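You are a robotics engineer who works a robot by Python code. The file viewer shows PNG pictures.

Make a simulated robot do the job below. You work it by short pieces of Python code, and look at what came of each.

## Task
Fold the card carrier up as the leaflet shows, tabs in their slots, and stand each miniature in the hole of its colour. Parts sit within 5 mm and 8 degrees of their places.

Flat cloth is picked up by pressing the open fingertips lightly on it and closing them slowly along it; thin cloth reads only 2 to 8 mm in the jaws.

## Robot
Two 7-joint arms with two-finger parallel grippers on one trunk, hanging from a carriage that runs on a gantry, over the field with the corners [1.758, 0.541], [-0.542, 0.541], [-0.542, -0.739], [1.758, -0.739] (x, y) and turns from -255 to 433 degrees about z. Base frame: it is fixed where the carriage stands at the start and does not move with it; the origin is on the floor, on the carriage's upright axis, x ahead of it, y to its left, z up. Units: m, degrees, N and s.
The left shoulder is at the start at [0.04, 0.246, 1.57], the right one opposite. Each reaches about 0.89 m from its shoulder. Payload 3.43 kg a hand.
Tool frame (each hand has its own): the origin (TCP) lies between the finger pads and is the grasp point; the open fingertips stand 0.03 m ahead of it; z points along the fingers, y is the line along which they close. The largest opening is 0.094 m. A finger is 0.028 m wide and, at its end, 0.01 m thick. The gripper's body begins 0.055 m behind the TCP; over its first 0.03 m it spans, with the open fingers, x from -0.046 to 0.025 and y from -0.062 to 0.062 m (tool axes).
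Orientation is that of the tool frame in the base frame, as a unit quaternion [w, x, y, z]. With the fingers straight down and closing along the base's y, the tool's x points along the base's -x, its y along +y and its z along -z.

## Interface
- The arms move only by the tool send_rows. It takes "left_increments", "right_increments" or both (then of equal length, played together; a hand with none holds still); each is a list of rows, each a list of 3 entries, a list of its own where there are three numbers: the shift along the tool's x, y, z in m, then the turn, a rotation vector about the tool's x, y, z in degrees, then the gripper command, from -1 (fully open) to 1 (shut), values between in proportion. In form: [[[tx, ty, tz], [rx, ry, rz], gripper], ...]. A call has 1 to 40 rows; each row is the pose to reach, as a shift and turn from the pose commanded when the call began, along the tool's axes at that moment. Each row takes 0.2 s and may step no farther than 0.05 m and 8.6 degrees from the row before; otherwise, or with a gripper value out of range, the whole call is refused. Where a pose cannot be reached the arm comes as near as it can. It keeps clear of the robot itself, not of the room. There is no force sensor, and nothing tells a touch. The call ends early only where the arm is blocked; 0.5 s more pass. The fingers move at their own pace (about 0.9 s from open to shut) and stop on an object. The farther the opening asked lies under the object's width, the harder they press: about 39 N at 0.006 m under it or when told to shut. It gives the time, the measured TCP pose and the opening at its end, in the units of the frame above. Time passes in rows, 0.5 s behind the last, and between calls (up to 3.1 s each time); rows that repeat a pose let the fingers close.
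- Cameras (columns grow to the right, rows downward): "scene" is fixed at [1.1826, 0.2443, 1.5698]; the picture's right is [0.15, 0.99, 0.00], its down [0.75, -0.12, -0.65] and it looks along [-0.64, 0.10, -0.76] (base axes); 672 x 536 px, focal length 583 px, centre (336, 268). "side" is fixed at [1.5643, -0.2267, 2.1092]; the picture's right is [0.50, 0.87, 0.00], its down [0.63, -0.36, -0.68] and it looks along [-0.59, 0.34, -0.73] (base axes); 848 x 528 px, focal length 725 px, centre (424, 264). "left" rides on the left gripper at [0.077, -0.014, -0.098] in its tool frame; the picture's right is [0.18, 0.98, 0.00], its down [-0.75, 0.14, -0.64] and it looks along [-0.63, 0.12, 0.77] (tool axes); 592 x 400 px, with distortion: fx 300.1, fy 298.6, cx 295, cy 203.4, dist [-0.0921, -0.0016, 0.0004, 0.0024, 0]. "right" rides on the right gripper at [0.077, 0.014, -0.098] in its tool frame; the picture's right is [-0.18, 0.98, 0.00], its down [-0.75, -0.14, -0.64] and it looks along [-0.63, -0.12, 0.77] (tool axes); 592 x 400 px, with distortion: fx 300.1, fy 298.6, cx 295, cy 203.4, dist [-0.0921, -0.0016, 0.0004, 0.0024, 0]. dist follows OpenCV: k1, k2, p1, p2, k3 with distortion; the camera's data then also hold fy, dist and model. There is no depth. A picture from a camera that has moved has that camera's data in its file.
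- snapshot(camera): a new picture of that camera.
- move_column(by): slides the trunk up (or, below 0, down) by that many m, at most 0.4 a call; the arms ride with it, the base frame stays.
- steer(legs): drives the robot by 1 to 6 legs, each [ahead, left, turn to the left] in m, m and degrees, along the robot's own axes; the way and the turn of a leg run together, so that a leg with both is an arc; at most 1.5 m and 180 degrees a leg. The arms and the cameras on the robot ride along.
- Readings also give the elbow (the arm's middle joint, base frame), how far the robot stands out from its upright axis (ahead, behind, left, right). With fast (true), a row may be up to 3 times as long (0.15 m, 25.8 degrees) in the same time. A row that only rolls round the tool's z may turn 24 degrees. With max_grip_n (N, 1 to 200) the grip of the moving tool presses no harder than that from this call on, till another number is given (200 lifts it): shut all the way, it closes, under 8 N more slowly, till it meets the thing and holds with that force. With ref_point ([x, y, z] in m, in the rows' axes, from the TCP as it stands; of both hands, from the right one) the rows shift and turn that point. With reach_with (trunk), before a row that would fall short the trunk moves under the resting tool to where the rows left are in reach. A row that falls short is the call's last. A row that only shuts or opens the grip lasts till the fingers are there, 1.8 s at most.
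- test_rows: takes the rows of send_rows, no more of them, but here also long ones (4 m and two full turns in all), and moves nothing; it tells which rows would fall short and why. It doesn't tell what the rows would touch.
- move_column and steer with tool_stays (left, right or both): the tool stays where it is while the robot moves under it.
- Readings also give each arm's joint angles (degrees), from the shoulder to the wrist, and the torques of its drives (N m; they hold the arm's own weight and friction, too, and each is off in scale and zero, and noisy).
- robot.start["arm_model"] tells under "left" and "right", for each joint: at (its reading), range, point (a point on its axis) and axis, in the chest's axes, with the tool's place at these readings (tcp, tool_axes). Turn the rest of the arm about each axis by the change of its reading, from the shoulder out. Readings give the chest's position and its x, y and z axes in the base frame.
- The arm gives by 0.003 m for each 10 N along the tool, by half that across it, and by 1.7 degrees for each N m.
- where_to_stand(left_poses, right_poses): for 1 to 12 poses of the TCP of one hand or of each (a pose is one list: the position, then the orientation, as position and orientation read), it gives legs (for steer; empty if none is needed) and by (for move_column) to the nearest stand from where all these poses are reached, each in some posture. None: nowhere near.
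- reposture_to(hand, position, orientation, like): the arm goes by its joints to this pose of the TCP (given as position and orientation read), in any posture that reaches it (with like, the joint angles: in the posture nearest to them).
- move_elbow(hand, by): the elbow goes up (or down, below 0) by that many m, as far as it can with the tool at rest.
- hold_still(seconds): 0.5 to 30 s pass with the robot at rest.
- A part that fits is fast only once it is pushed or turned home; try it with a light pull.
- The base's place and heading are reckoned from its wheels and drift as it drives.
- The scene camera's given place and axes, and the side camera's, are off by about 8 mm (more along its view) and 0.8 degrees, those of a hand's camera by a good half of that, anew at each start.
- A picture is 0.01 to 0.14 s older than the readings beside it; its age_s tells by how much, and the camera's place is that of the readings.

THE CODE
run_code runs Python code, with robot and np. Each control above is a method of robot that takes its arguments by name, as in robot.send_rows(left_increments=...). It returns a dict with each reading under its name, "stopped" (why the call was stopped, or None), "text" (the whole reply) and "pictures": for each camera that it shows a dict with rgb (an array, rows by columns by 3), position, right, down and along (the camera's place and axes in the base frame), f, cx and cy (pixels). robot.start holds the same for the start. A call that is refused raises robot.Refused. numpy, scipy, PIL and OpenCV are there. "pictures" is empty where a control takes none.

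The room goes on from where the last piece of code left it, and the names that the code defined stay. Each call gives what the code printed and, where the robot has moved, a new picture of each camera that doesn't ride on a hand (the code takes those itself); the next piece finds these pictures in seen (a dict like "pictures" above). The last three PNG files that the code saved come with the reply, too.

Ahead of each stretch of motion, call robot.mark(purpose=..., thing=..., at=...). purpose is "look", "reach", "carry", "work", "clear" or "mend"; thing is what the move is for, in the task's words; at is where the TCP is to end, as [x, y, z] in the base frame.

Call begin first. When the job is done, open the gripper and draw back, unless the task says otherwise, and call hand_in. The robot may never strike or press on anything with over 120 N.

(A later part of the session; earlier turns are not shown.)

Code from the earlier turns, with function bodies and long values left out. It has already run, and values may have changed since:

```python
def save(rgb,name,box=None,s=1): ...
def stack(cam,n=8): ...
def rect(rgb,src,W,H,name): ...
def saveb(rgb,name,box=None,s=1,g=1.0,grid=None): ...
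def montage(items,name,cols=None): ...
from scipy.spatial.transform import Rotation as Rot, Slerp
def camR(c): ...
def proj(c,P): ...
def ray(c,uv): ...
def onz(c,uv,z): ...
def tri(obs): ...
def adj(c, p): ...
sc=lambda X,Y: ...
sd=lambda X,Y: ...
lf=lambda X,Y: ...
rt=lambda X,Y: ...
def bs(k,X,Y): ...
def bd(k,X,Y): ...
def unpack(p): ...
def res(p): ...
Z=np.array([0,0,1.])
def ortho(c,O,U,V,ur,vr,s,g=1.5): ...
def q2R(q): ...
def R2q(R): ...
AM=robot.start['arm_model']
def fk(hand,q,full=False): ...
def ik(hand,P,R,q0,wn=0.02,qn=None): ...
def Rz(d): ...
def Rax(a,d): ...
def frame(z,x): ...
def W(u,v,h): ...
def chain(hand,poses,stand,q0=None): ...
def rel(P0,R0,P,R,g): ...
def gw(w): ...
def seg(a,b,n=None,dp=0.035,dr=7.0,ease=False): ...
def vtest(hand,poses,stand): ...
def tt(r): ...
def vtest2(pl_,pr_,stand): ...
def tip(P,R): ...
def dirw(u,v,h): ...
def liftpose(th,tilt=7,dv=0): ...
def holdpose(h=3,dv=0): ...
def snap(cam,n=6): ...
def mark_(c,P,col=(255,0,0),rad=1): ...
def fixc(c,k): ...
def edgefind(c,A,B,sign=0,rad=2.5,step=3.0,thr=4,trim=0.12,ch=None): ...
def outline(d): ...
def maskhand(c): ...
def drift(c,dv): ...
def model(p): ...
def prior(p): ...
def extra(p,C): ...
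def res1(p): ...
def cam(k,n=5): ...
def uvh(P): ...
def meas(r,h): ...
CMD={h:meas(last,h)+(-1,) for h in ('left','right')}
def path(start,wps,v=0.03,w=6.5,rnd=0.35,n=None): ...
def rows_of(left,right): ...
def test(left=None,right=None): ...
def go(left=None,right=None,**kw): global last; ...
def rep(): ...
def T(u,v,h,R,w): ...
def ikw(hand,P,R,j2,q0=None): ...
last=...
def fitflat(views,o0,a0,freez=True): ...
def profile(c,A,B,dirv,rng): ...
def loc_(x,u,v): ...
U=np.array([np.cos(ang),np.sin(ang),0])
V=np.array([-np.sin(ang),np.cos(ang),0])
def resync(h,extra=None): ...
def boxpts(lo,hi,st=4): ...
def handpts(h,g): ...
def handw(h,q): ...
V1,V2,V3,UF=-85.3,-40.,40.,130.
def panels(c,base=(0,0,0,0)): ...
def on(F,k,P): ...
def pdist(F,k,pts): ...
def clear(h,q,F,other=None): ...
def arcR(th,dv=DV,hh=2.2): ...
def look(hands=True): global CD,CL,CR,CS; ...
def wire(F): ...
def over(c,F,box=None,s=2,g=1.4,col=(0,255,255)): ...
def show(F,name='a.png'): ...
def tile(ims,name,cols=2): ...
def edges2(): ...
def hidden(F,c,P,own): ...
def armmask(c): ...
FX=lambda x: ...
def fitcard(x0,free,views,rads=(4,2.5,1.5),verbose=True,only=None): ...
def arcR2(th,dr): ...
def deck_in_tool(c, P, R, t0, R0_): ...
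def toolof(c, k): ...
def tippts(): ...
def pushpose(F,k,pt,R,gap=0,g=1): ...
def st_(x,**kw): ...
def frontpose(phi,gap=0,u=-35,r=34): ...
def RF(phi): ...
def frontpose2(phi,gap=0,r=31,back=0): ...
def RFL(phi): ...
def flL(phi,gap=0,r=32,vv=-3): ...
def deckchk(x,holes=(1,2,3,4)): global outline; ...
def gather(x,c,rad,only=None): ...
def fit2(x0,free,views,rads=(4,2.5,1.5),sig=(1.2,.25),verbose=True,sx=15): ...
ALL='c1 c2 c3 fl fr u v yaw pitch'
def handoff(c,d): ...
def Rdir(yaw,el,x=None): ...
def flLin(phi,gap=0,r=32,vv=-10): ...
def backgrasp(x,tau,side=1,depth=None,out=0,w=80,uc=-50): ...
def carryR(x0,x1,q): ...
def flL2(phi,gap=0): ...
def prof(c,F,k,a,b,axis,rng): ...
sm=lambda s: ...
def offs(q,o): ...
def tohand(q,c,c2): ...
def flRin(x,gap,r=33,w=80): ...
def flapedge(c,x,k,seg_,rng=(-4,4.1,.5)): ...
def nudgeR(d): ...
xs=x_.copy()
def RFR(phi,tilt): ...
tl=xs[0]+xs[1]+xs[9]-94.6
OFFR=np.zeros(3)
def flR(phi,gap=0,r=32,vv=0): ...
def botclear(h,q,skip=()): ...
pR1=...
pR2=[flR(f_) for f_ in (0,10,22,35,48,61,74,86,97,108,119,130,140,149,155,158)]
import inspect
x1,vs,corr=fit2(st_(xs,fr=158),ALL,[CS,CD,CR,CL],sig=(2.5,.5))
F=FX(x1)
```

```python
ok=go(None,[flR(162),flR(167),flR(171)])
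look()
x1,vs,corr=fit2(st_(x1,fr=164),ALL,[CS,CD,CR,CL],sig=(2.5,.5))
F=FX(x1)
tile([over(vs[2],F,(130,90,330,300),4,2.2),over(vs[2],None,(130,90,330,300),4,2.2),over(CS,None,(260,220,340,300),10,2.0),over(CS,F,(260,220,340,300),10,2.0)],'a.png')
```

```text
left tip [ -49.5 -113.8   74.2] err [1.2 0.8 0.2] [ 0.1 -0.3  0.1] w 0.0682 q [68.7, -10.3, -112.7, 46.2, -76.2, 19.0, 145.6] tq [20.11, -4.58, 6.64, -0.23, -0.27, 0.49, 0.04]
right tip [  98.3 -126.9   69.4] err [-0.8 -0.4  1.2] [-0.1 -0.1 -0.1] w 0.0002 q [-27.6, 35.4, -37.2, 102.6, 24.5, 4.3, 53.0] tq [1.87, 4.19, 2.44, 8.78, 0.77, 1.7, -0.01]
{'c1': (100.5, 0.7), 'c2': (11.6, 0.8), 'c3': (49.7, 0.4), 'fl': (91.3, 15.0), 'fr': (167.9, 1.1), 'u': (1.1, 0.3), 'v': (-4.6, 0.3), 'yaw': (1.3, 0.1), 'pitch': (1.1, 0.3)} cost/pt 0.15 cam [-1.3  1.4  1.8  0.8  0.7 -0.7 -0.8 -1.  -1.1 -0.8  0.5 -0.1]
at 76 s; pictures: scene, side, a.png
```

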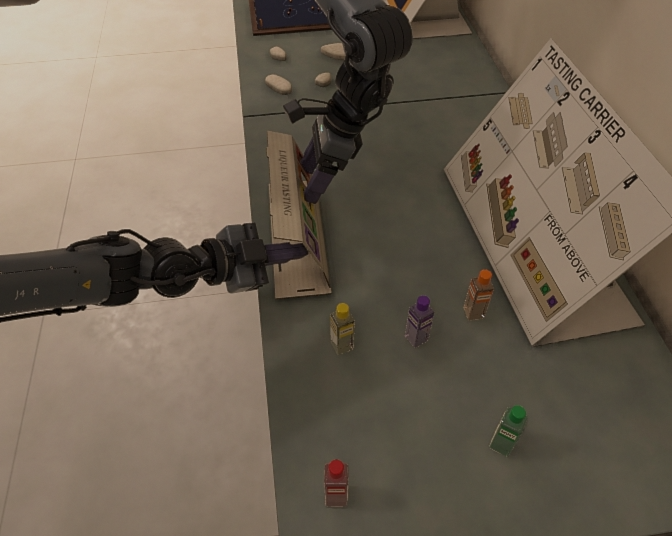

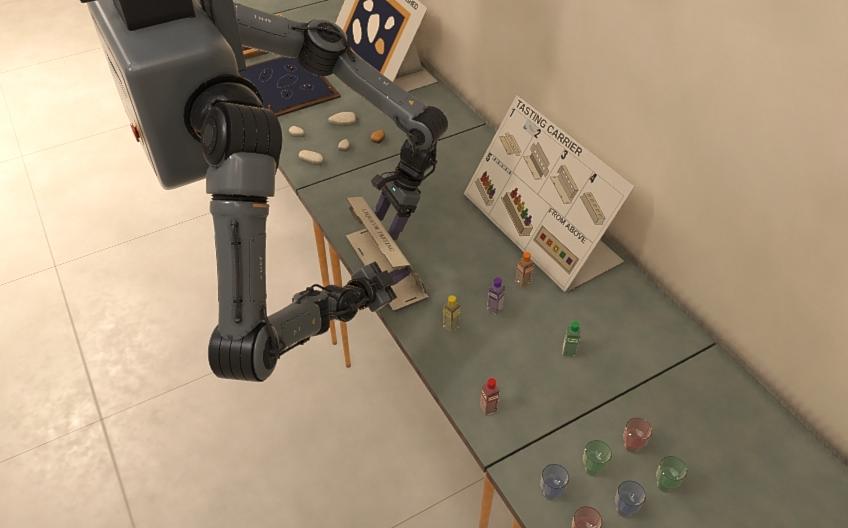

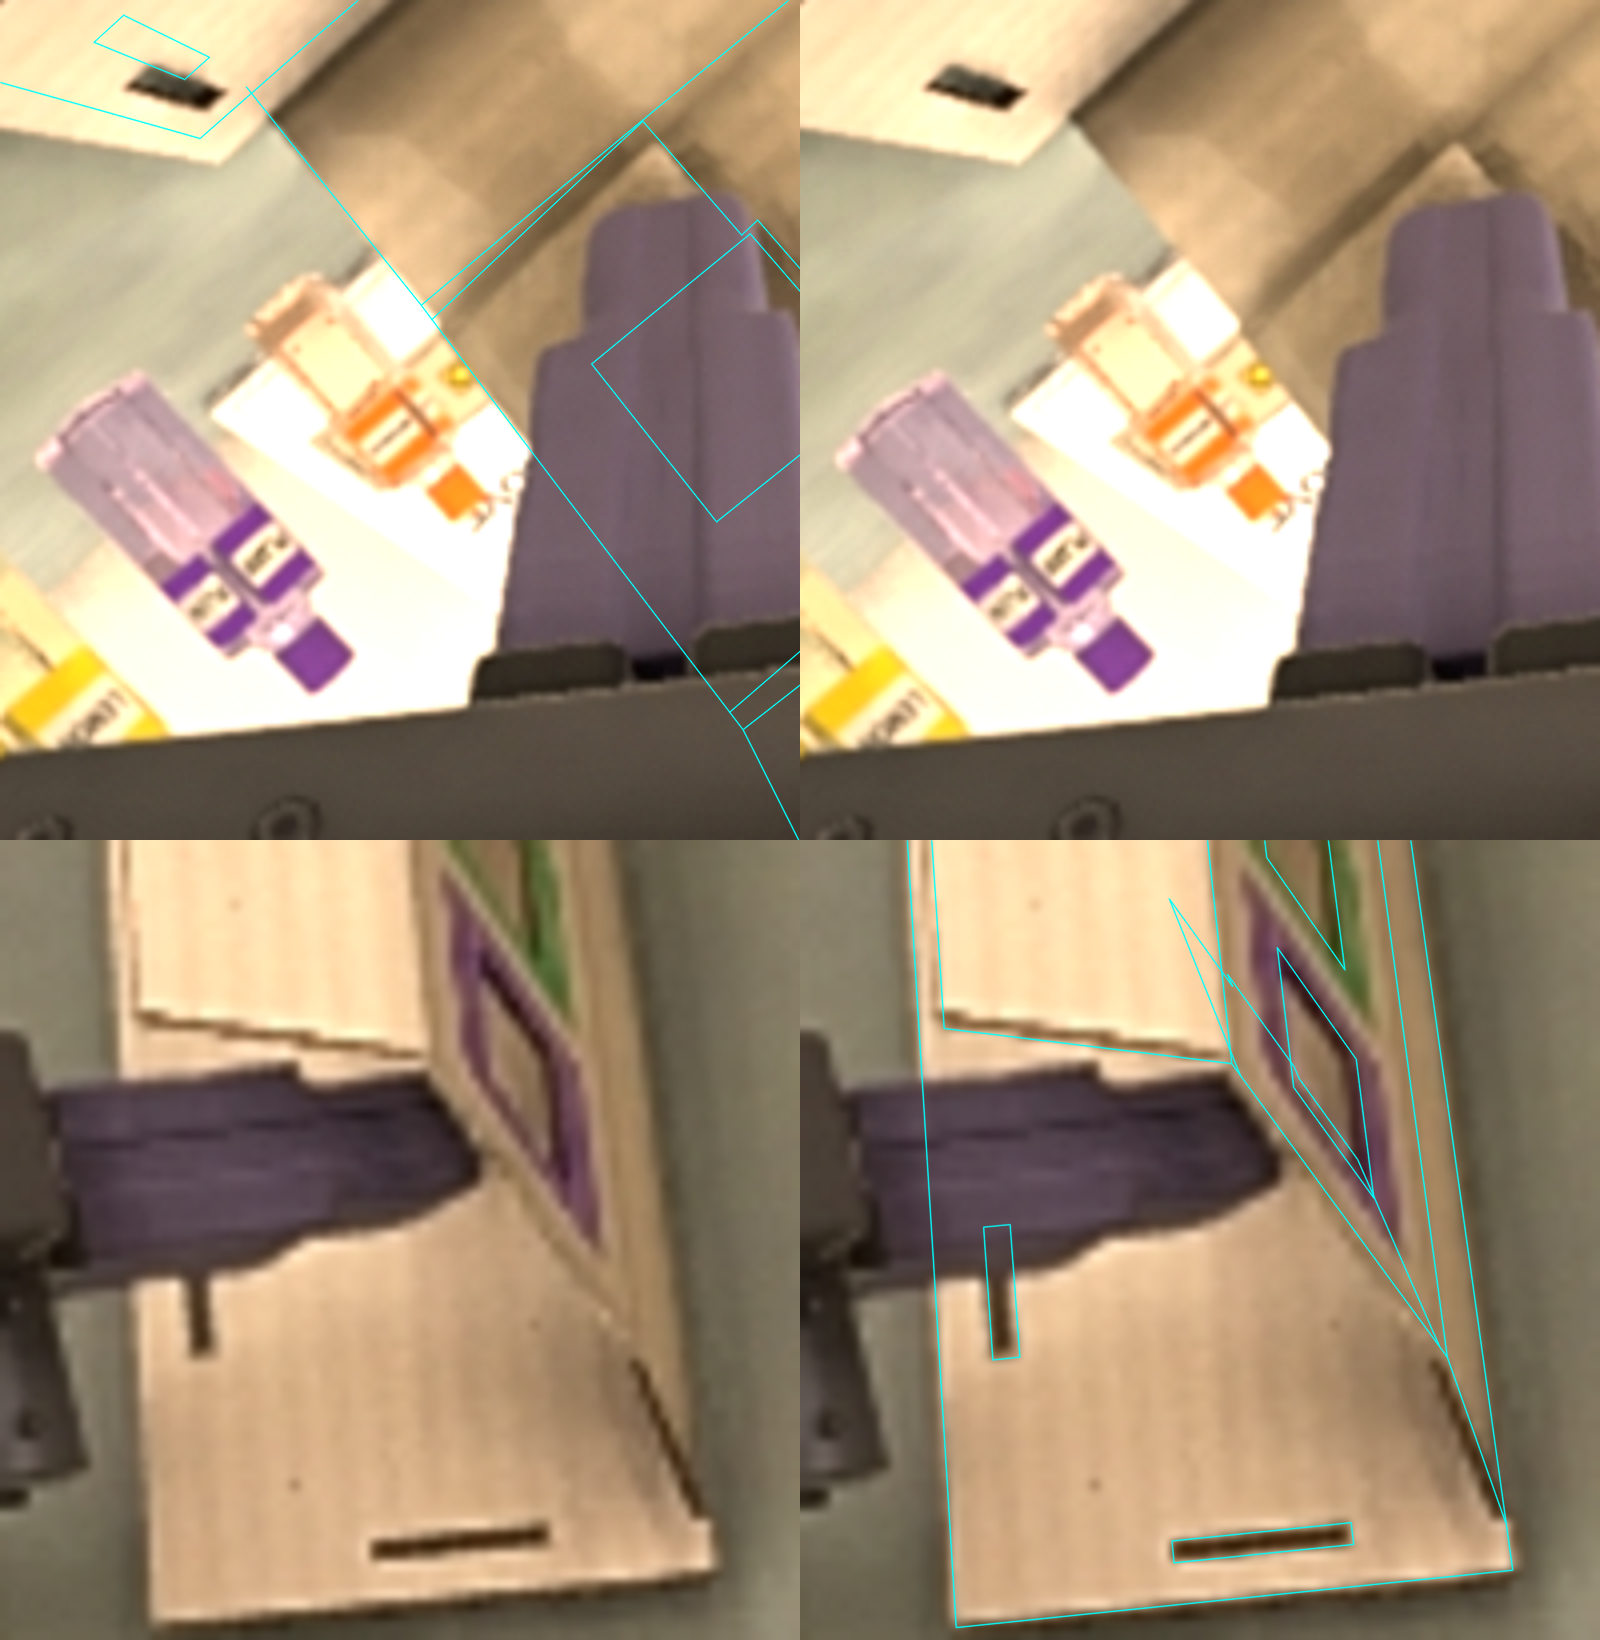

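```python
xa=np.array([103.0,8.1,49.8,89.7,165,0.5,-4.4,0,1.2,1.0])
CR0=CR
CRa=adj(CR,np.r_[np.array([-3.6,-.9,-1.5])/1000,np.radians([-.1,.3,.2])])
x1,vs,corr=fit2(xa,ALL,[CS,CD,CRa,CL],rads=(10,7,4,2.5,1.5),sig=(2.5,.5))
F=FX(x1)
tile([over(vs[2],F,(130,90,330,300),4,2.2),over(vs[2],F,(100,0,592,300),1.6,1.8),over(CS,None,(260,220,340,300),10,2.0),over(CS,F,(260,220,340,300),10,2.0)],'a.png')
```

```text
{'c1': (101.5, 0.5), 'c2': (10.6, 0.7), 'c3': (49.7, 0.4), 'fl': (90.9, 14.9), 'fr': (167.6, 1.1), 'u': (0.8, 0.3), 'v': (-4.5, 0.3), 'yaw': (1.4, 0.1), 'pitch': (0.8, 0.2)} cost/pt 0.14 cam [ 0.2 -3.3  0.4  0.   0.1  0.2 -0.6 -0.7 -0.6 -0.5  0.5 -0.2]
at 76 s; pictures: a.png
```

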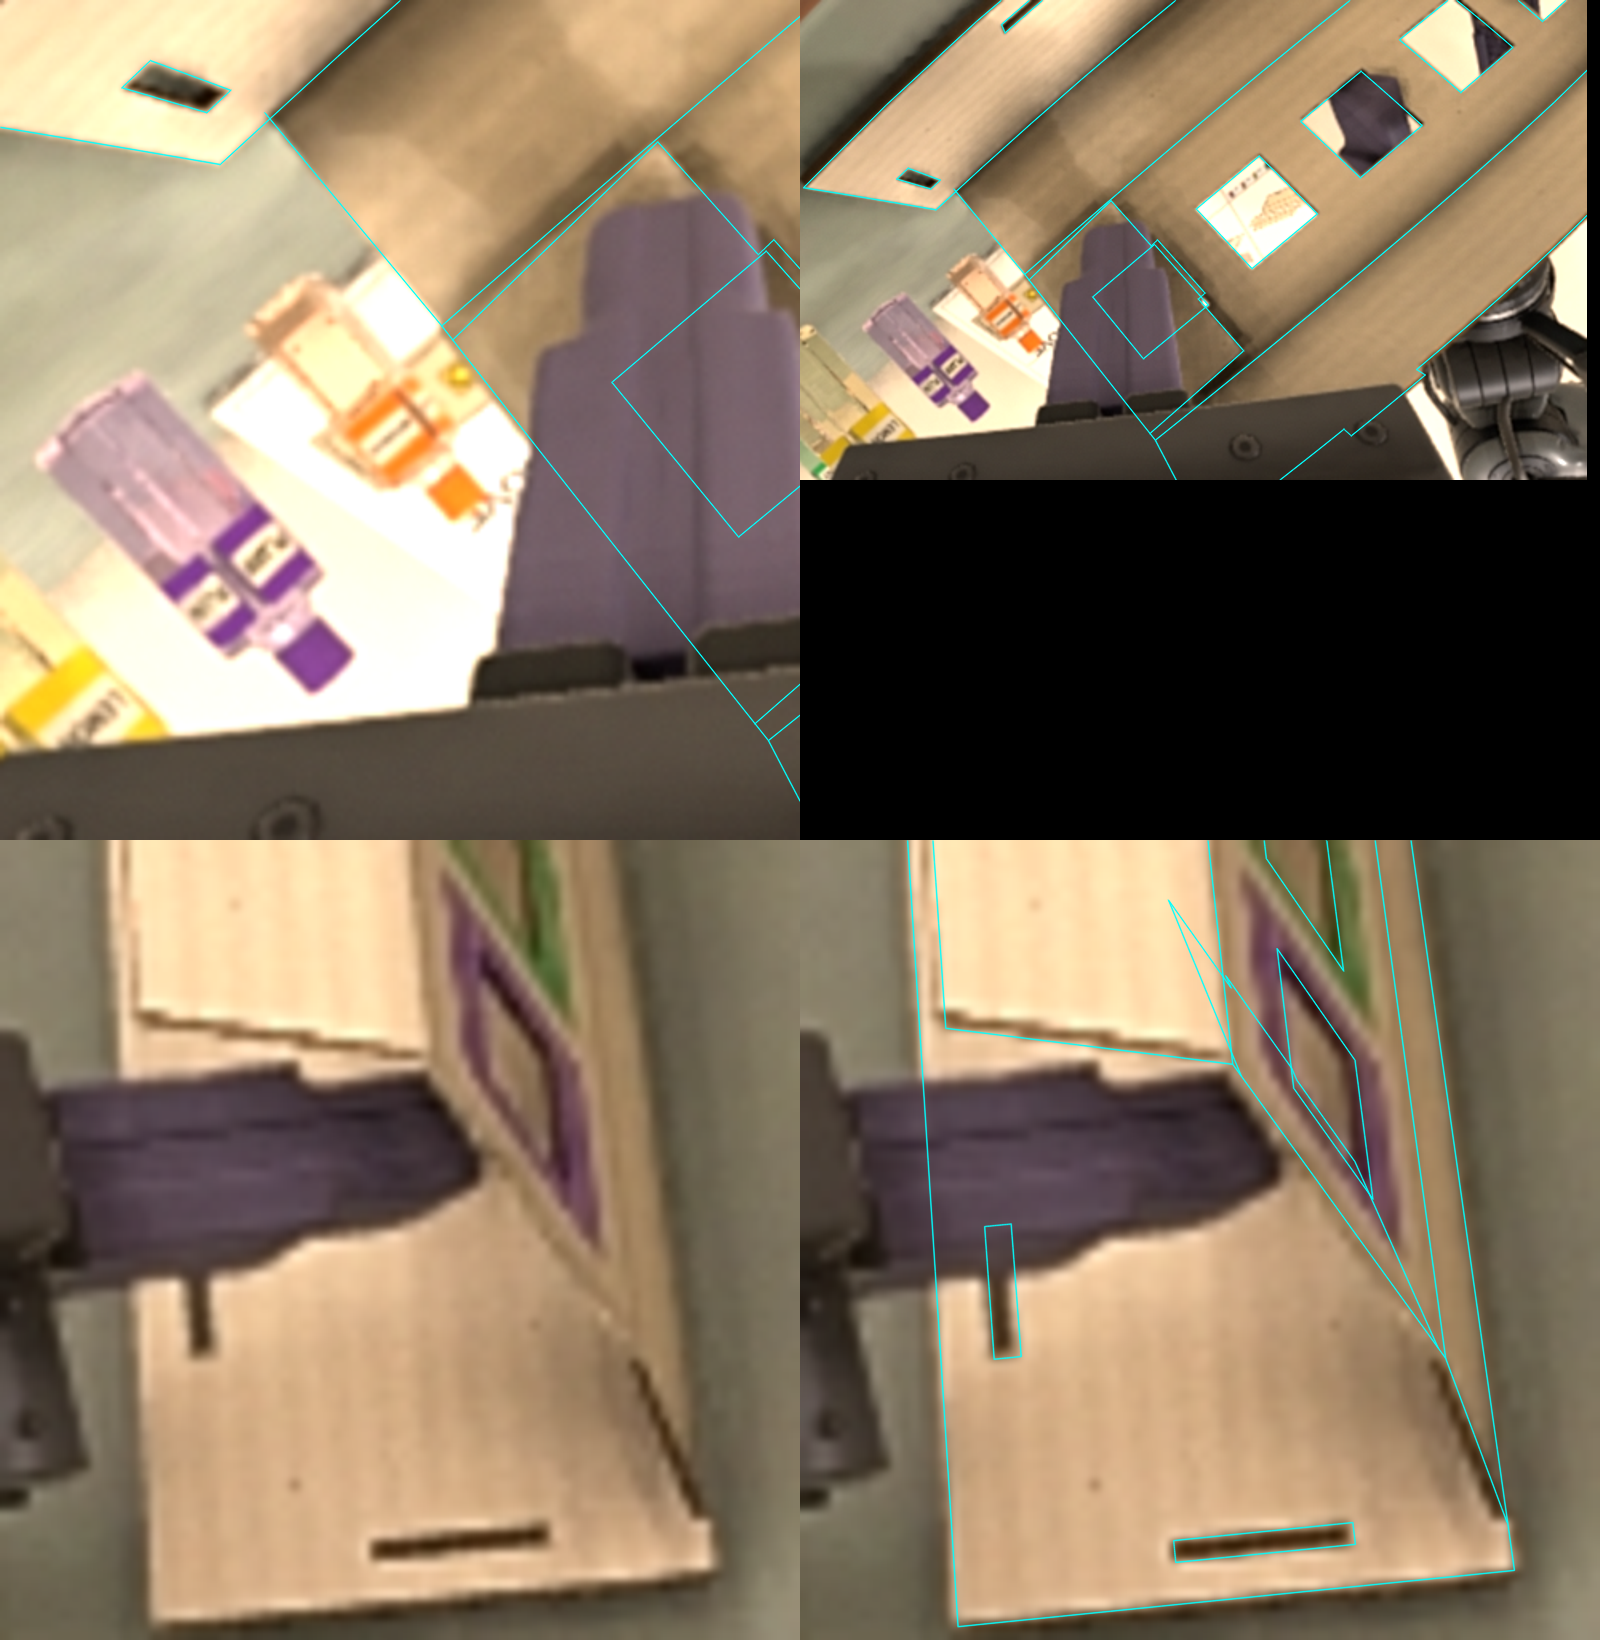

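```python
rows=[flR(p) for p in (165,154,141,128,116,105,96,88,82,79)]
print(test(None,rows)[:200])
ok=go(None,rows)
look()
x2,vs,corr=fit2(st_(x1,fr=90,c1=102,c2=9),ALL,[CS,CD,CR,CL],rads=(10,7,4,2.5,1.5),sig=(2.5,.5))
show(FX(x2))
```

```text
every row is in reach
left tip [ -49.5 -114.2   73.9] err [ 1.4  0.4 -0.1] [ 0.1  0.  -0.2] w 0.0682 q [68.6, -10.6, -112.9, 45.9, -76.4, 19.0, 145.6] tq [21.37, -3.36, 6.68, -0.62, -0.51, 0.46, 0.07]
right tip [ 146.7 -129.6   72.7] err [-0.5 -0.7  1. ] [-0.1 -0.2  0.1] w 0.0002 q [-9.3, 60.4, -34.1, 110.5, -27.0, -11.9, 89.6] tq [7.05, 10.67, 7.47, 5.54, 1.12, 0.8, -0.01]
{'c1': (101.3, 0.6), 'c2': (10.4, 0.7), 'c3': (49.9, 0.4), 'fl': (87.4, 2.3), 'fr': (85.3, 0.3), 'u': (1.7, 0.5), 'v': (-4.5, 0.4), 'yaw': (1.4, 0.1), 'pitch': (1.2, 0.3)} cost/pt 0.10 cam [-3.7 -0.7  0.5 -0.1  0.5  0.1 -2.1 -1.1 -1.5 -0.5  0.3 -0.4]
at 78 s; pictures: scene, side, a.png
```

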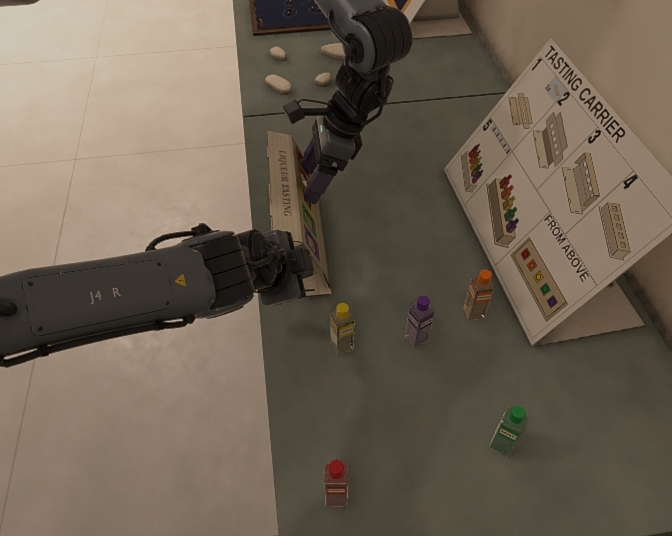

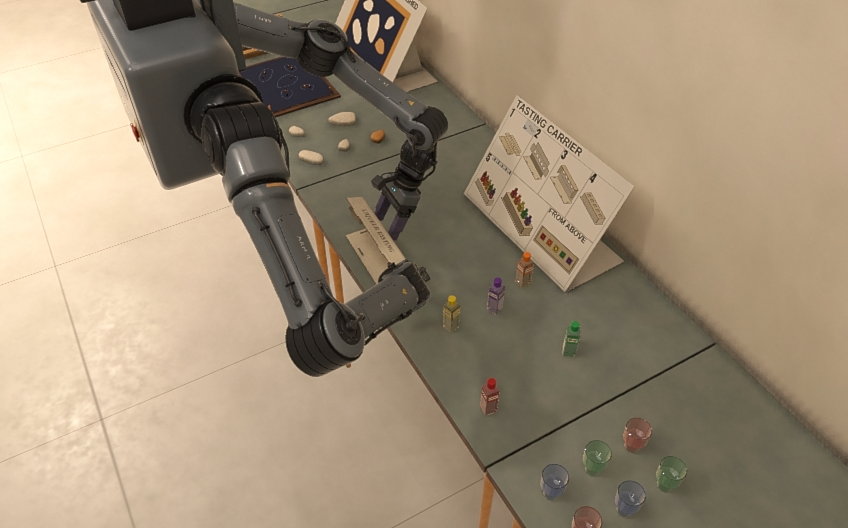

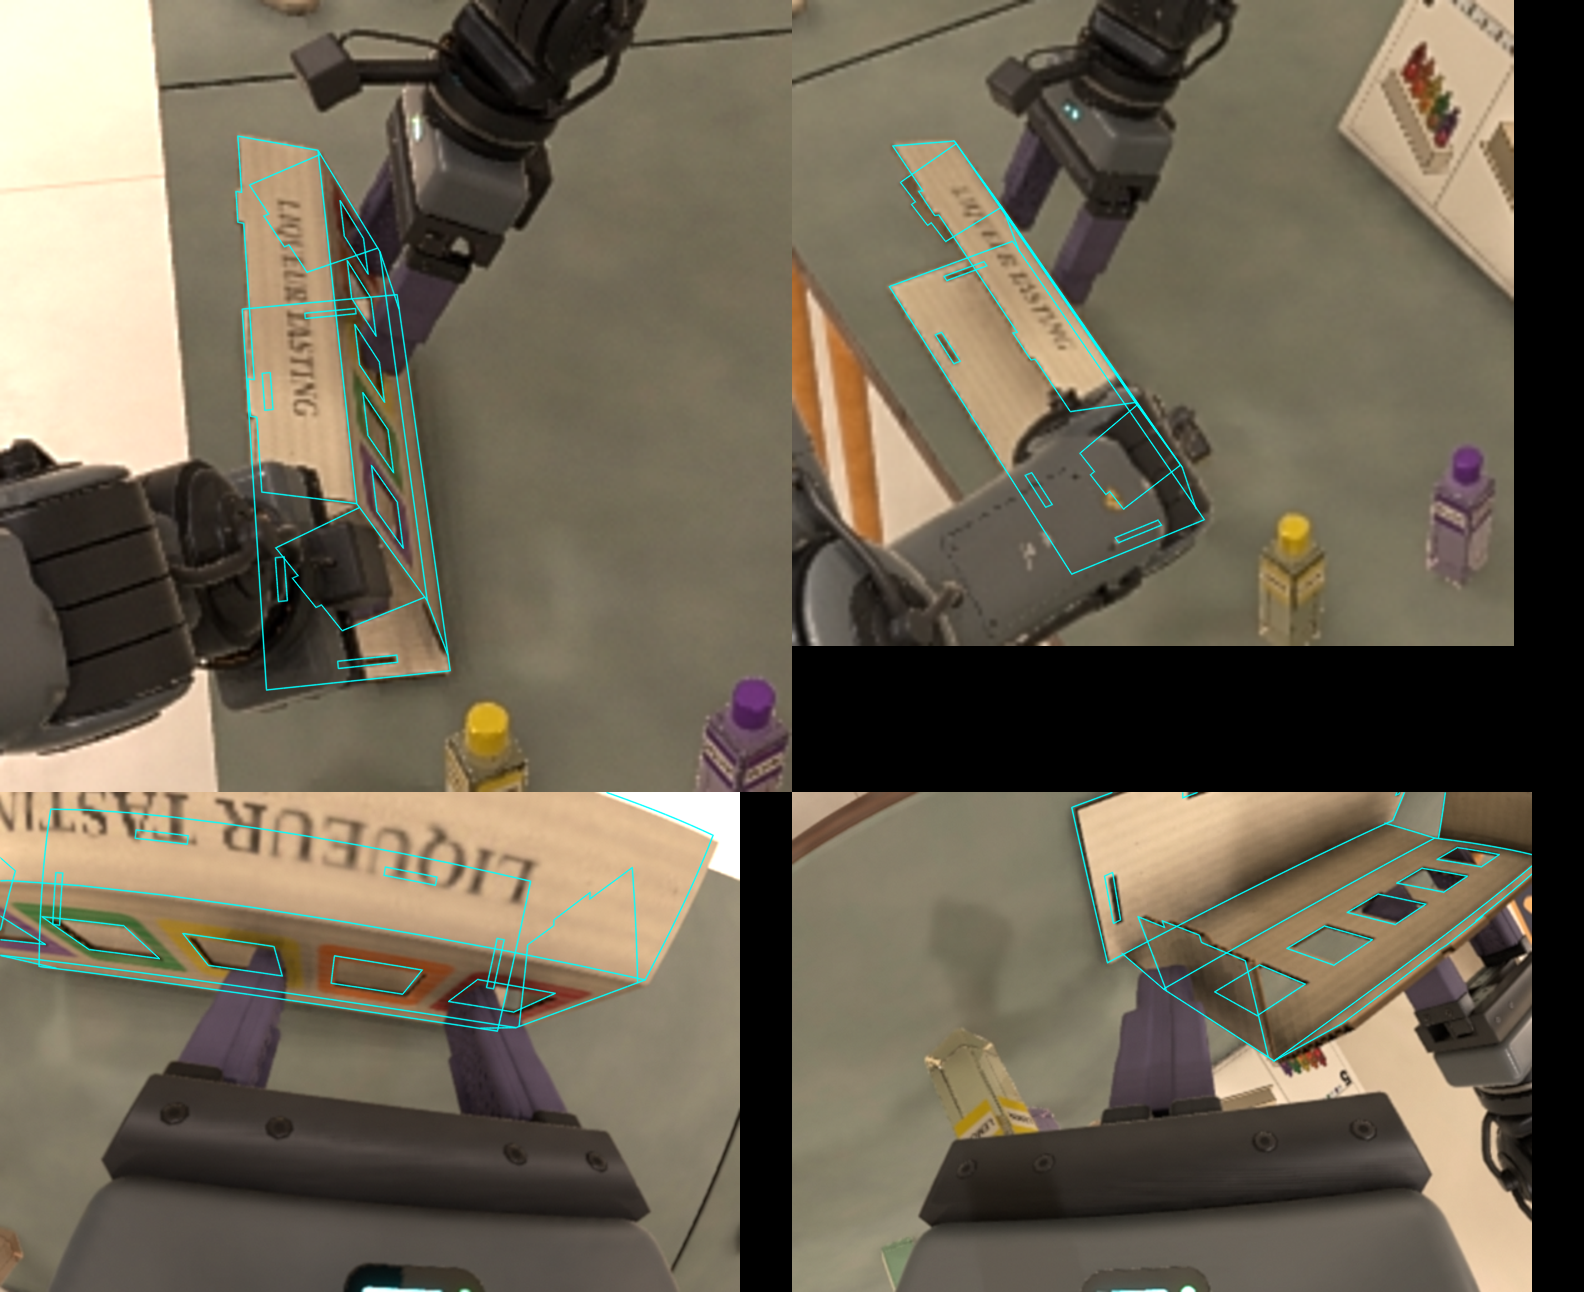

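```python
F=FX(x2)
tile([over(vs[2],F,(240,60,440,240),4,1.8),over(vs[2],None,(240,60,440,240),4,1.8),over(vs[2],F,(440,0,592,80),5.2,1.8),over(vs[2],None,(440,0,592,80),5.2,1.8)],'a.png')
for s_ in [(-35,-16),(16,35)]: print(flapedge(vs[2],x2,'fr',s_))
Pt,Rt=toolof(vs[2],'right') if len(inspect.signature(toolof).parameters)==2 else (None,None)
print(Pt)
```

```text
-4:102 -3.5:101 -3:99 -2.5:97 -2:92 -1.5:82 -1:68 -0.5:57 0:56 0.5:66 1:81 1.5:95 2:103 2.5:106 3:107 3.5:107 4:108
-4:73 -3.5:75 -3:76 -2.5:77 -2:74 -1.5:67 -1:58 -0.5:54 0:58 0.5:76 1:97 1.5:107 2:108 2.5:106 3:105 3.5:105 4:105
[0.62029303 0.28297295 0.89310776]
at 78 s; pictures: a.png
```

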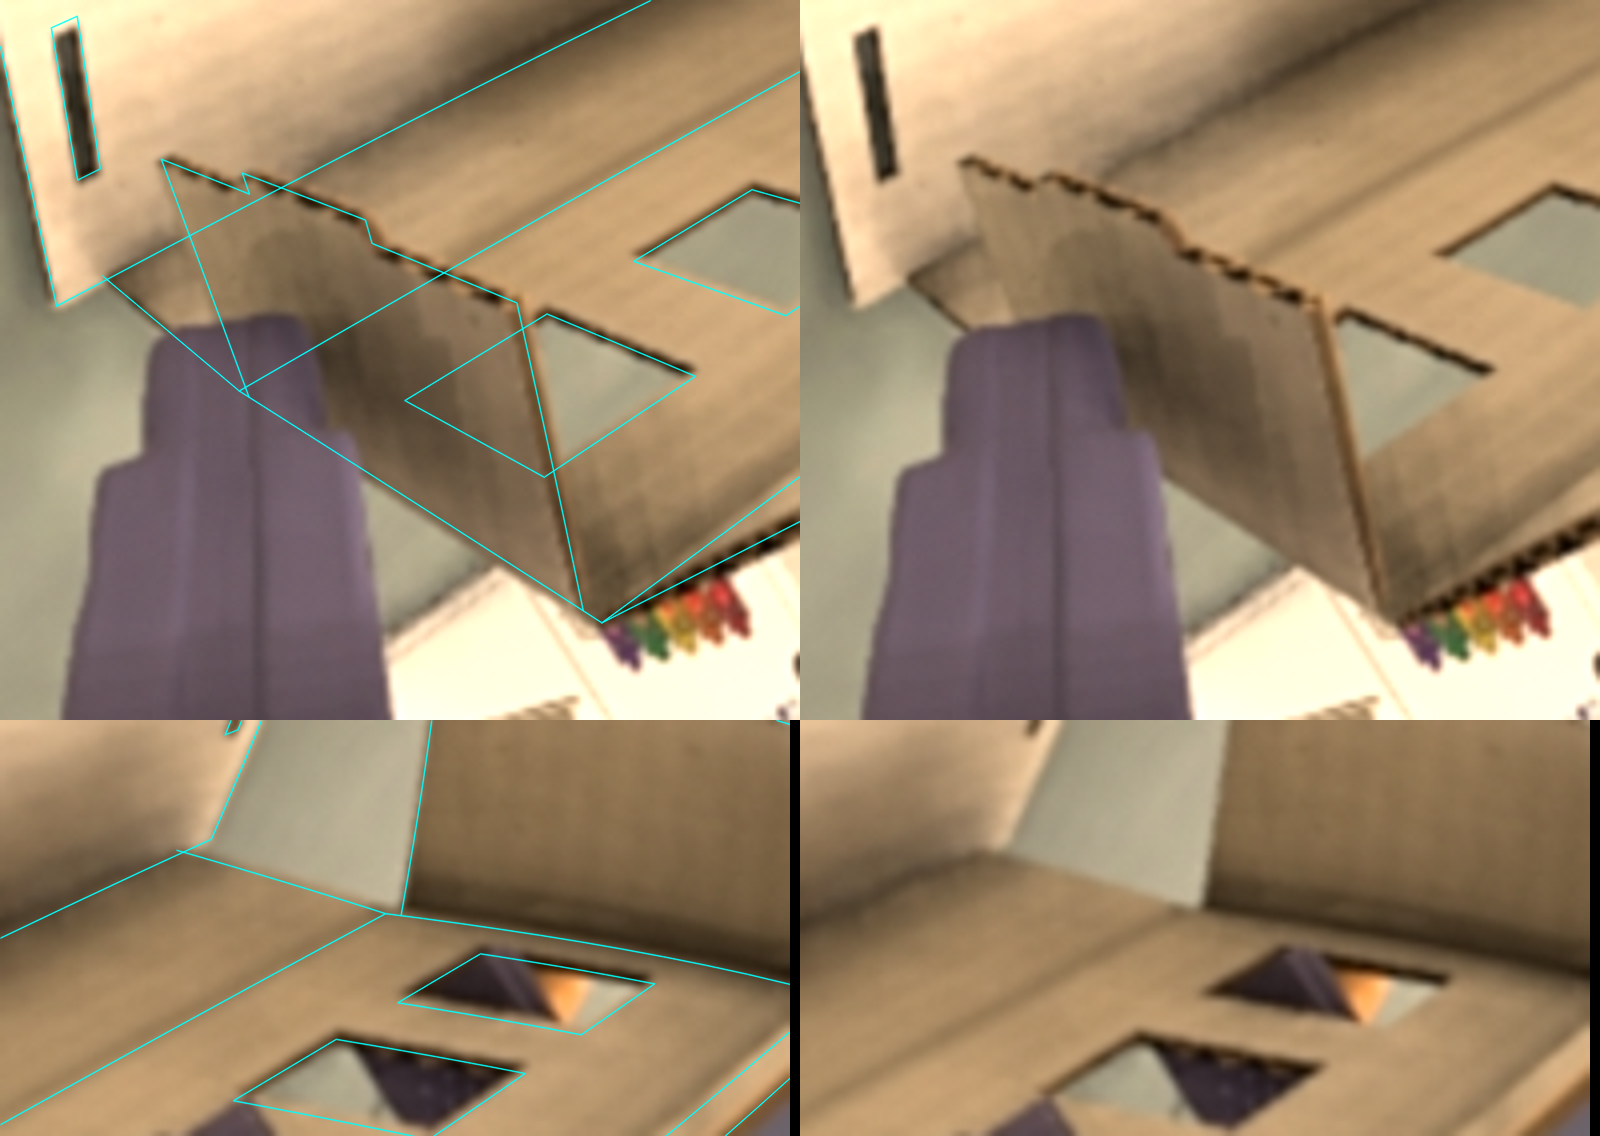

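```python
xc=np.array([101.7,9.9,49.9,89.7,85.3,1.2,-4.6,0,1.25,1.05])
def Ldeck(c1,th,dz=0,x0=None,q0=None):
    x0=xc if x0 is None else x0; q0=q0 or QL0
    P,R,g=carryR(x0,st_(x0,c1=c1,c2=th-c1),q0); return (P+Z*dz/1000,R,g)
QL0=CMD['left']
for c1,th in [(101.7,111.6),(96,122),(90,135),(90,150),(90,165),(90,180)]:
    q=Ldeck(c1,th); print(th,uvh(q[0]),uvh(q[0]+q[1][:,2]*.03),np.round([q[1][:,2]@U,q[1][:,2]@V,q[1][:,2]@Z],2),np.round([q[1][:,0]@U,q[1][:,0]@V,q[1][:,0]@Z],2),clear('left',q,FX(st_(xc,c1=c1,c2=th-c1))))
def RG(yaw,el,roll=0):
    z=dirw(-np.sin(np.radians(yaw))*np.sin(np.radians(el)),np.cos(np.radians(yaw))*np.sin(np.radians(el)),-np.cos(np.radians(el)))
    R=frame(z,Z); return R@Rot.from_euler('z',roll,degrees=True).as_matrix()
Fc=FX(st_(xc,c1=90,c2=85,fr=90))
for yaw,el in [(25,45),(35,45),(45,45),(45,55)]:
  for vv in (0,-10,10):
    q=pushpose(Fc,'fr',(UF+30,vv),RG(yaw,el),0)
    print(yaw,el,vv,uvh(q[0]+q[1][:,2]*.03),clear('right',q,Fc,('left',Ldeck(90,175))),botclear('right',q))
```

```text
111.6 [ -51.1 -101.6  101. ] [ -50.8 -114.6   74. ] [ 0.01 -0.44 -0.9 ] [ 0.01 -0.9   0.44] {'back': (20.5, 98.0), 'deck': (-1.2, 48.5), 'front': (20.5, 48.7), 'table': 67.8}
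122 [ -51.  -106.9  100.8] [ -50.8 -114.8   71.9] [ 0.01 -0.27 -0.96] [ 0.02 -0.96  0.27] {'back': (20.6, 98.3), 'deck': (-1.2, 48.5), 'front': (20.5, 48.7), 'table': 68.1}
135 [ -50.9 -113.8   97.5] [ -50.8 -115.    67.5] [ 0.   -0.04 -1.  ] [ 0.02 -1.    0.04] {'back': (20.2, 98.7), 'deck': (-1.2, 48.5), 'front': (20.5, 48.7), 'table': 66.9}
150 [ -50.6 -125.8   90.1] [ -50.7 -119.2   60.9] [-0.    0.22 -0.98] [ 0.02 -0.98 -0.22] {'back': (19.9, 98.3), 'deck': (-1.2, 48.5), 'front': (20.5, 48.7), 'table': 57.8}
165 [ -50.4 -135.5   79.9] [ -50.7 -121.6   53.4] [-0.01  0.46 -0.89] [ 0.01 -0.89 -0.46] {'back': (19.7, 98.0), 'deck': (-1.2, 48.5), 'front': (20.5, 48.7), 'table': 46.8}
180 [ -50.2 -142.2   67.6] [ -50.7 -121.9   45.5] [-0.01  0.68 -0.74] [ 0.01 -0.74 -0.68] {'back': (19.5, 97.8), 'deck': (-1.2, 48.5), 'front': (20.5, 48.7), 'table': 35.9}
25 45 0 [ 144.7 -133.1   10.5] {'base': (-1.1, 60.4), 'deck': (7.1, 31.9), 'front': (10.7, 31.7), 'fr': (-1.0, 33.7), 'table': 0.6, 'hand': 110.6} {}
25 45 -10 [ 144.5 -123.1    9.9] {'base': (-0.6, 56.7), 'deck': (7.1, 27.2), 'front': (14.8, 27.1), 'fr': (-1.0, 28.4), 'table': -0.0, 'hand': 110.5} {'yellow': 47}
25 45 10 [ 144.9 -143.1   11.2] {'base': (-0.9, 65.3), 'deck': (7.1, 37.9), 'front': (7.3, 37.5), 'fr': (-1.0, 40.2), 'table': 1.3, 'hand': 111.5} {}
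35 45 0 [ 145.1 -131.7   10.6] {'base': (-0.8, 62.9), 'deck': (10.7, 36.4), 'front': (15.8, 36.4), 'fr': (-1.2, 37.5), 'table': 0.7, 'hand': 122.6} {'yellow': 43}
35 45 -10 [ 144.8 -121.7    9.9] {'base': (-0.6, 59.3), 'deck': (10.7, 31.7), 'front': (21.3, 31.4), 'fr': (-1.2, 34.0), 'table': -0.0, 'hand': 122.2} {'yellow': 34}
35 45 10 [ 145.3 -141.7   11.2] {'base': (-0.2, 67.0), 'deck': (10.7, 41.1), 'front': (11.5, 40.8), 'fr': (-1.2, 42.7), 'table': 1.3, 'hand': 123.6} {}
45 45 0 [ 145.2 -130.    10.7] {'base': (0.8, 67.0), 'deck': (13.5, 41.5), 'front': (20.5, 41.2), 'fr': (-1.1, 42.1), 'table': 0.8, 'hand': 134.7} {'yellow': 31}
45 45 -10 [ 145. -120.   10.] {'base': (0.6, 62.5), 'back': (22.7, 83.3), 'deck': (13.5, 35.9), 'fr': (-1.1, 37.8), 'table': 0.1, 'hand': 134.4} {'yellow': 23}
45 45 10 [ 145.4 -140.    11.4] {'base': (1.5, 69.9), 'deck': (13.5, 44.8), 'front': (15.4, 44.7), 'fr': (-1.1, 45.9), 'table': 1.5, 'hand': 135.7} {'yellow': 40}
45 55 0 [ 143.8 -128.7    9.5] {'base': (-0.6, 59.8), 'deck': (17.8, 43.2), 'front': (22.6, 42.8), 'fr': (-1.1, 44.8), 'table': -2.0, 'hand': 142.0} {'yellow': 34}
45 55 -10 [ 143.6 -118.7    8.8] {'base': (-1.2, 54.3), 'back': (22.7, 89.2), 'deck': (17.8, 36.9), 'fr': (-1.1, 38.8), 'table': -2.7, 'hand': 143.3} {'yellow': 26}
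45 55 10 [ 144.  -138.7   10.2] {'base': (-1.0, 63.4), 'deck': (17.8, 48.6), 'front': (18.2, 47.9), 'fr': (-1.1, 49.5), 'table': -1.3, 'hand': 141.4} {'yellow': 44}
at 78 s; pictures: none, as the robot has not moved
```

```python
RG1=RG(35,45)
qG=pushpose(Fc,'fr',(UF+22,3),RG1,14)
print(uvh(qG[0]+qG[1][:,2]*.03), AM['right']['range'])
for j2 in (20,40,60): print(ikw('right',qG[0],qG[1],j2))
P0,R0_,_=CMD['right']
print(np.degrees(Rot.from_matrix(R0_.T@RG1).as_rotvec()))
def rollmid(Ra,Rb,f,sgn):
    za,zb=Ra[:,2],Rb[:,2]; ax=np.cross(za,zb); an=np.arcsin(np.linalg.norm(ax)); ax/=np.linalg.norm(ax)
    if za@zb<0: an=np.pi-an
    Rs=Rot.from_rotvec(ax*an).as_matrix()@Ra; rl=np.degrees(Rot.from_matrix(Rs.T@Rb).as_rotvec()[2])
    if sgn and np.sign(rl)!=sgn: rl+=360*sgn
    return Rot.from_rotvec(ax*an*f).as_matrix()@Ra@Rot.from_euler('z',rl*f,degrees=True).as_matrix(),rl
print(rollmid(R0_,RG1,.5,0)[1])
Rm=[rollmid(R0_,RG1,f,0)[0] for f in (.12,.5,.88)]
wp=[T(156,-142,76,Rm[0],0),T(163,-158,66,Rm[1],0),T(162,-150,35,Rm[2],0),qG]
pR=path(CMD['right'],wp,v=.03,w=7.5); print(len(pR))
n=len(pR); s=np.linspace(0,1,n+1)[1:]; s=s*s*(3-2*s)*.5+s*.5
ths=111.6+(150-111.6)*s; c1s=np.interp(ths,[111.6,132,180],[101.7,90,90]); dzs=np.interp(ths,[111.6,120,180],[0,-2,-2])
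pL=[Ldeck(a,b,c) for a,b,c in zip(c1s,ths,dzs)]
print(test(pL,pR))
for i in range(0,n,2): print(i,clear('right',pR[i],FX(st_(xc,c1=c1s[i],c2=ths[i]-c1s[i])),('left',pL[i])),botclear('right',pR[i]))
for th in (150,165,180):
    q=Ldeck(90,th); print(th,[ikw('left',q[0],q[1],j2,q0=last['left joint angles'] if 'left joint angles' in last else None) for j2 in (-10,10,30)])
print([k for k in last if 'left' in k])
```

```text
[ 159.1 -133.9   18.7] [[-66.0, 170.0], [-23.0, 147.0], [-147.0, 147.0], [2.0, 144.0], [-84.0, 84.0], [-115.0, 115.0], [-172.0, 172.0]]
(array([ -32.,   20.,    2.,  104.,  -31.,  -20., -171.]), 0.0, array([ 310., -576.,  324.]), array([ 292., -317.,  208.]), array([ 248., -261.,  174.]))
(array([ -29.,   40.,  -18.,  105.,  -12.,  -16., -156.]), 0.0, array([ 401., -529.,  363.]), array([ 294., -311.,  214.]), array([ 248., -261.,  174.]))
(array([  -4.,   60.,  -60.,  105.,   11.,  -15., -137.]), 0.0, array([ 464., -421.,  416.]), array([ 297., -305.,  217.]), array([ 248., -261.,  174.]))
[-15.11738778 -15.45718787 141.46541719]
142.7091625760835
21
every row is in reach
0 {'deck': (11.6, 58.4), 'front': (24.5, 32.1), 'fr': (3.2, 54.9), 'table': 62.0, 'hand': 149.6} {'yellow': 35}
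2 {'deck': (22.7, 67.7), 'fr': (6.6, 64.1), 'table': 65.7, 'hand': 154.9} {}
4 {'fr': (7.5, 68.2), 'table': 65.7, 'hand': 155.4} {}
6 {'fr': (8.7, 71.3), 'table': 63.5, 'hand': 155.8} {}
8 {'fr': (11.0, 74.8), 'table': 59.0, 'hand': 154.6} {}
10 {'fr': (13.8, 76.5), 'table': 53.1, 'hand': 146.2} {}
12 {'fr': (11.8, 73.4), 'table': 44.2, 'hand': 142.5} {}
14 {'fr': (10.4, 69.6), 'table': 35.4, 'hand': 138.3} {}
16 {'fr': (10.2, 63.8), 'table': 27.2, 'hand': 140.4} {}
18 {'base': (22.6, 88.3), 'fr': (9.8, 52.6), 'table': 16.7, 'hand': 151.8} {'yellow': 47}
20 {'base': (15.0, 77.1), 'front': (33.7, 20.2), 'fr': (9.5, 40.5), 'table': 8.8, 'hand': 147.4} {'yellow': 40}
150 [(array([  4., -10., -52.,  85.,  78., -77., -29.]), 0.0, array([-226., -422.,  282.]), array([ -12., -235.,  278.]), array([ -50., -167.,  276.])), (array([  8.,   6., -51.,  95.,  -8., -87.,  57.]), 0.1, array([-324., -404.,  276.]), array([-114., -211.,  270.]), array([ -50., -167.,  276.])), (array([  8.,   7., -51.,  95.,  -8., -87.,  57.]), 0.7, array([-325., -404.,  276.]), array([-115., -211.,  270.]), array([ -50., -168.,  275.]))]
165 [(array([-10., -10., -47.,  92.,  61., -53., -20.]), 0.0, array([-223., -501.,  282.]), array([ -26., -297.,  264.]), array([ -48., -224.,  248.])), (array([ 12.,  10., -75.,  94.,  50., -73.,  23.]), 0.0, array([-340., -395.,  279.]), array([ -77., -295.,  236.]), array([ -48., -224.,  248.])), (array([ 26.,  18., -82.,  98.,  -7., -79.,  87.]), 0.3, array([-391., -322.,  315.]), array([-125., -235.,  260.]), array([ -49., -224.,  248.]))]
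180 [(array([-20., -10., -44.,  92.,  48., -29., -14.]), 0.0, array([-222., -552.,  291.]), array([ -37., -344.,  233.]), array([ -48., -271.,  207.])), (array([ 13.,  10., -87.,  88.,  65., -57.,  22.]), 0.0, array([-339., -395.,  279.]), array([ -71., -345.,  197.]), array([ -48., -271.,  207.])), (array([  44.,   13., -118.,   94.,   30.,  -79.,   86.]), 0.5, array([-368., -249.,  357.]), array([-124., -286.,  215.]), array([ -48., -270.,  208.]))]
['left_position', 'left_orientation', 'left_width', 'left_joint angles', 'left_joint torques', 'left_elbow', 'trunk travel left (down, up)']
at 78 s; pictures: scene, side
```

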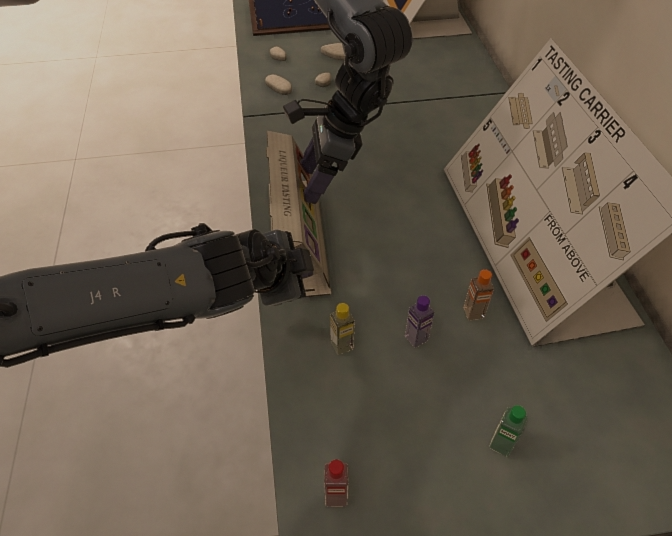

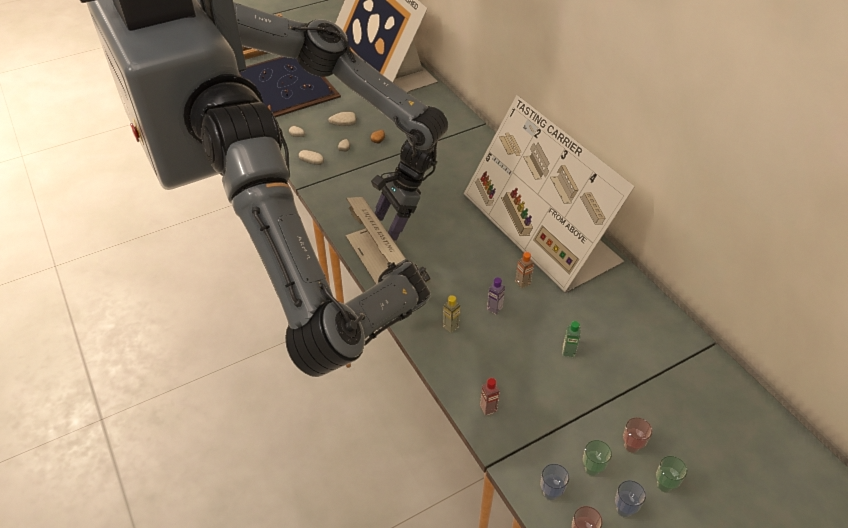

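```python
RG1=RG(30,42,180)
qG=pushpose(Fc,'fr',(UF+22,3),RG1,14)
print(uvh(qG[0]+qG[1][:,2]*.03))
for j2 in (20,40,60): print(ikw('right',qG[0],qG[1],j2))
Rm=rollmid(R0_,RG1,.4,0)[0]
wp=[T(160,-138,58,Rm,0),qG]
n=12
pR=path(CMD['right'],wp,n=n)
s=np.linspace(0,1,n+1)[1:]; s=s*s*(3-2*s)*.5+s*.5
ths=111.6+(150-111.6)*s; c1s=np.interp(ths,[111.6,132,180],[101.7,90,90]); dzs=np.interp(ths,[111.6,120,180],[0,-2,-2])
pL=[Ldeck(a,b,c) for a,b,c in zip(c1s,ths,dzs)]
print(test(pL,pR))
for i in range(0,n,1): print(i,clear('right',pR[i],FX(st_(xc,c1=c1s[i],c2=ths[i]-c1s[i])),('left',pL[i])),botclear('right',pR[i]))
pL2=pL+[Ldeck(90,t,-2) for t in (155,160,165,170,175,180)]
print(test(pL2,pR+[pR[-1]]*6))
```

```text
[ 159.3 -135.1   19.1]
(array([-33.,  20.,  -0., 107., -25., -25.,  11.]), 0.0, array([ 309., -580.,  326.]), array([ 274., -321.,  213.]), array([ 233., -263.,  182.]))
(array([-29.,  40., -20., 107.,  -8., -22.,  27.]), 0.0, array([ 400., -529.,  362.]), array([ 278., -315.,  219.]), array([ 233., -263.,  182.]))
(array([ -1.,  60., -64., 107.,  13., -23.,  47.]), 0.0, array([ 463., -414.,  416.]), array([ 284., -307.,  222.]), array([ 233., -263.,  182.]))
every row is in reach
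0 {'deck': (10.7, 56.4), 'front': (24.2, 30.3), 'fr': (3.6, 53.9), 'table': 60.1, 'hand': 148.8} {'yellow': 32}
1 {'deck': (14.1, 56.1), 'fr': (6.5, 55.1), 'table': 56.8, 'hand': 151.2} {'yellow': 34}
2 {'deck': (18.0, 55.9), 'fr': (9.6, 56.9), 'table': 53.4, 'hand': 153.7} {'yellow': 37}
3 {'deck': (21.4, 55.5), 'fr': (12.3, 57.5), 'table': 49.5, 'hand': 155.8} {'yellow': 38}
4 {'deck': (24.4, 54.2), 'fr': (14.1, 56.3), 'table': 45.1, 'hand': 155.6} {'yellow': 40}
5 {'fr': (14.3, 54.3), 'table': 40.0, 'hand': 153.5} {'yellow': 40}
6 {'fr': (13.8, 50.9), 'table': 34.3, 'hand': 150.4} {'yellow': 40}
7 {'fr': (12.9, 46.7), 'table': 28.4, 'hand': 147.0} {'yellow': 40}
8 {'front': (31.2, 22.3), 'fr': (11.9, 43.0), 'table': 22.5, 'hand': 144.3} {'yellow': 41}
9 {'base': (19.6, 85.8), 'front': (30.7, 19.3), 'fr': (10.9, 39.7), 'table': 16.7, 'hand': 142.1} {'yellow': 42}
10 {'base': (15.7, 79.5), 'front': (30.2, 16.3), 'fr': (10.0, 37.0), 'table': 11.5, 'hand': 140.6} {'yellow': 44}
11 {'base': (14.7, 77.2), 'front': (29.5, 16.5), 'fr': (9.7, 36.3), 'table': 9.7, 'hand': 139.4} {'yellow': 44}
every row is in reach
at 78 s; pictures: scene, side
```

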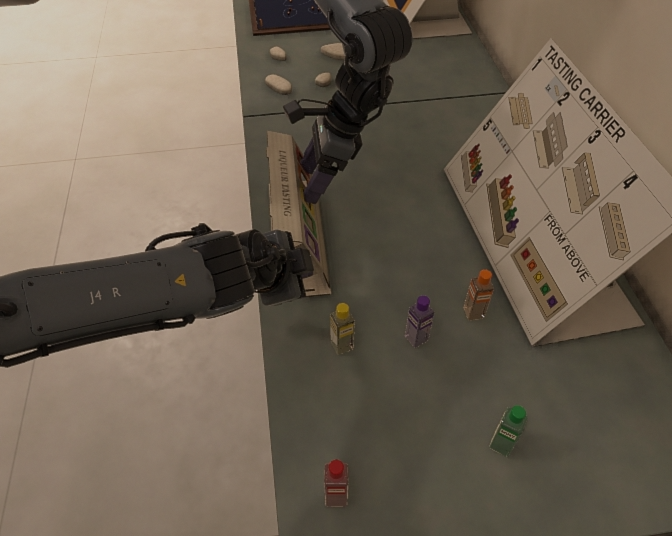

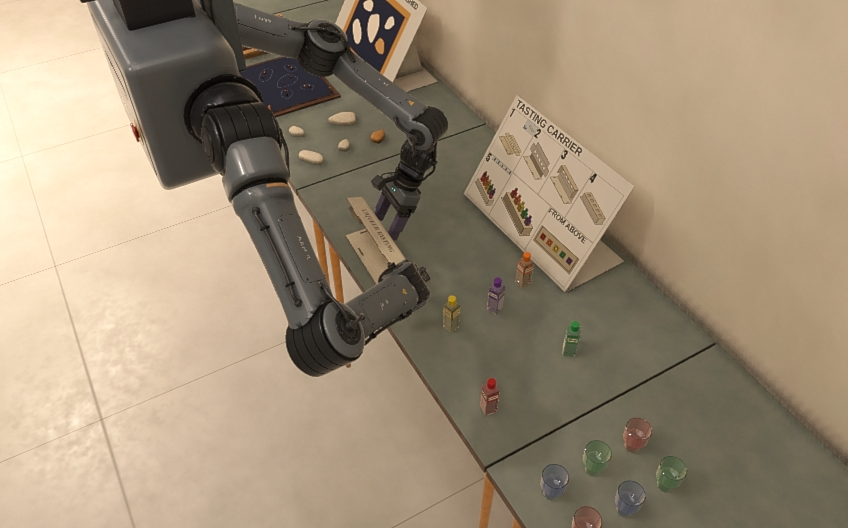

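```python
robot.mark(purpose='work',thing='card carrier deck',at=[float(a) for a in pL[-1][0]])
ok=go(pL,pR)
look()
x3,vs,corr=fit2(st_(xc,c1=92,c2=57),ALL,[CS,CD,CR,CL],rads=(10,7,4,2.5,1.5),sig=(2.5,.5))
show(FX(x3))
```

```text
left tip [ -50.1 -119.2   58.7] err [ 0.7  0.1 -0.1] [-0.   0.1  0. ] w 0.0682 q [64.4, 4.0, -109.3, 87.6, -65.5, -37.0, 169.7] tq [18.55, -2.69, 9.43, 2.22, 0.1, -0.15, 0.14]
right tip [ 158.  -135.4   19.1] err [-1.4 -0.3  0. ] [ 0.1 -0.1 -0.2] w 0.0002 q [-15.9, 53.8, -43.6, 107.5, 5.6, -22.3, 38.9] tq [3.38, 7.84, 5.63, 6.6, 1.37, 0.67, 0.01]
{'c1': (68.9, 1.6), 'c2': (81.8, 1.3), 'c3': (48.9, 0.4), 'fl': (87.7, 2.7), 'fr': (85.2, 0.8), 'u': (0.9, 0.6), 'v': (-25.0, 1.0), 'yaw': (1.0, 0.1), 'pitch': (-0.1, 0.5)} cost/pt 0.20 cam [ 0.1 -1.1 -1.3  0.1  0.1  0.1 -2.9 -2.8 -2.2 -0.2  0.4  1.3]
at 81 s; pictures: scene, side, a.png
```

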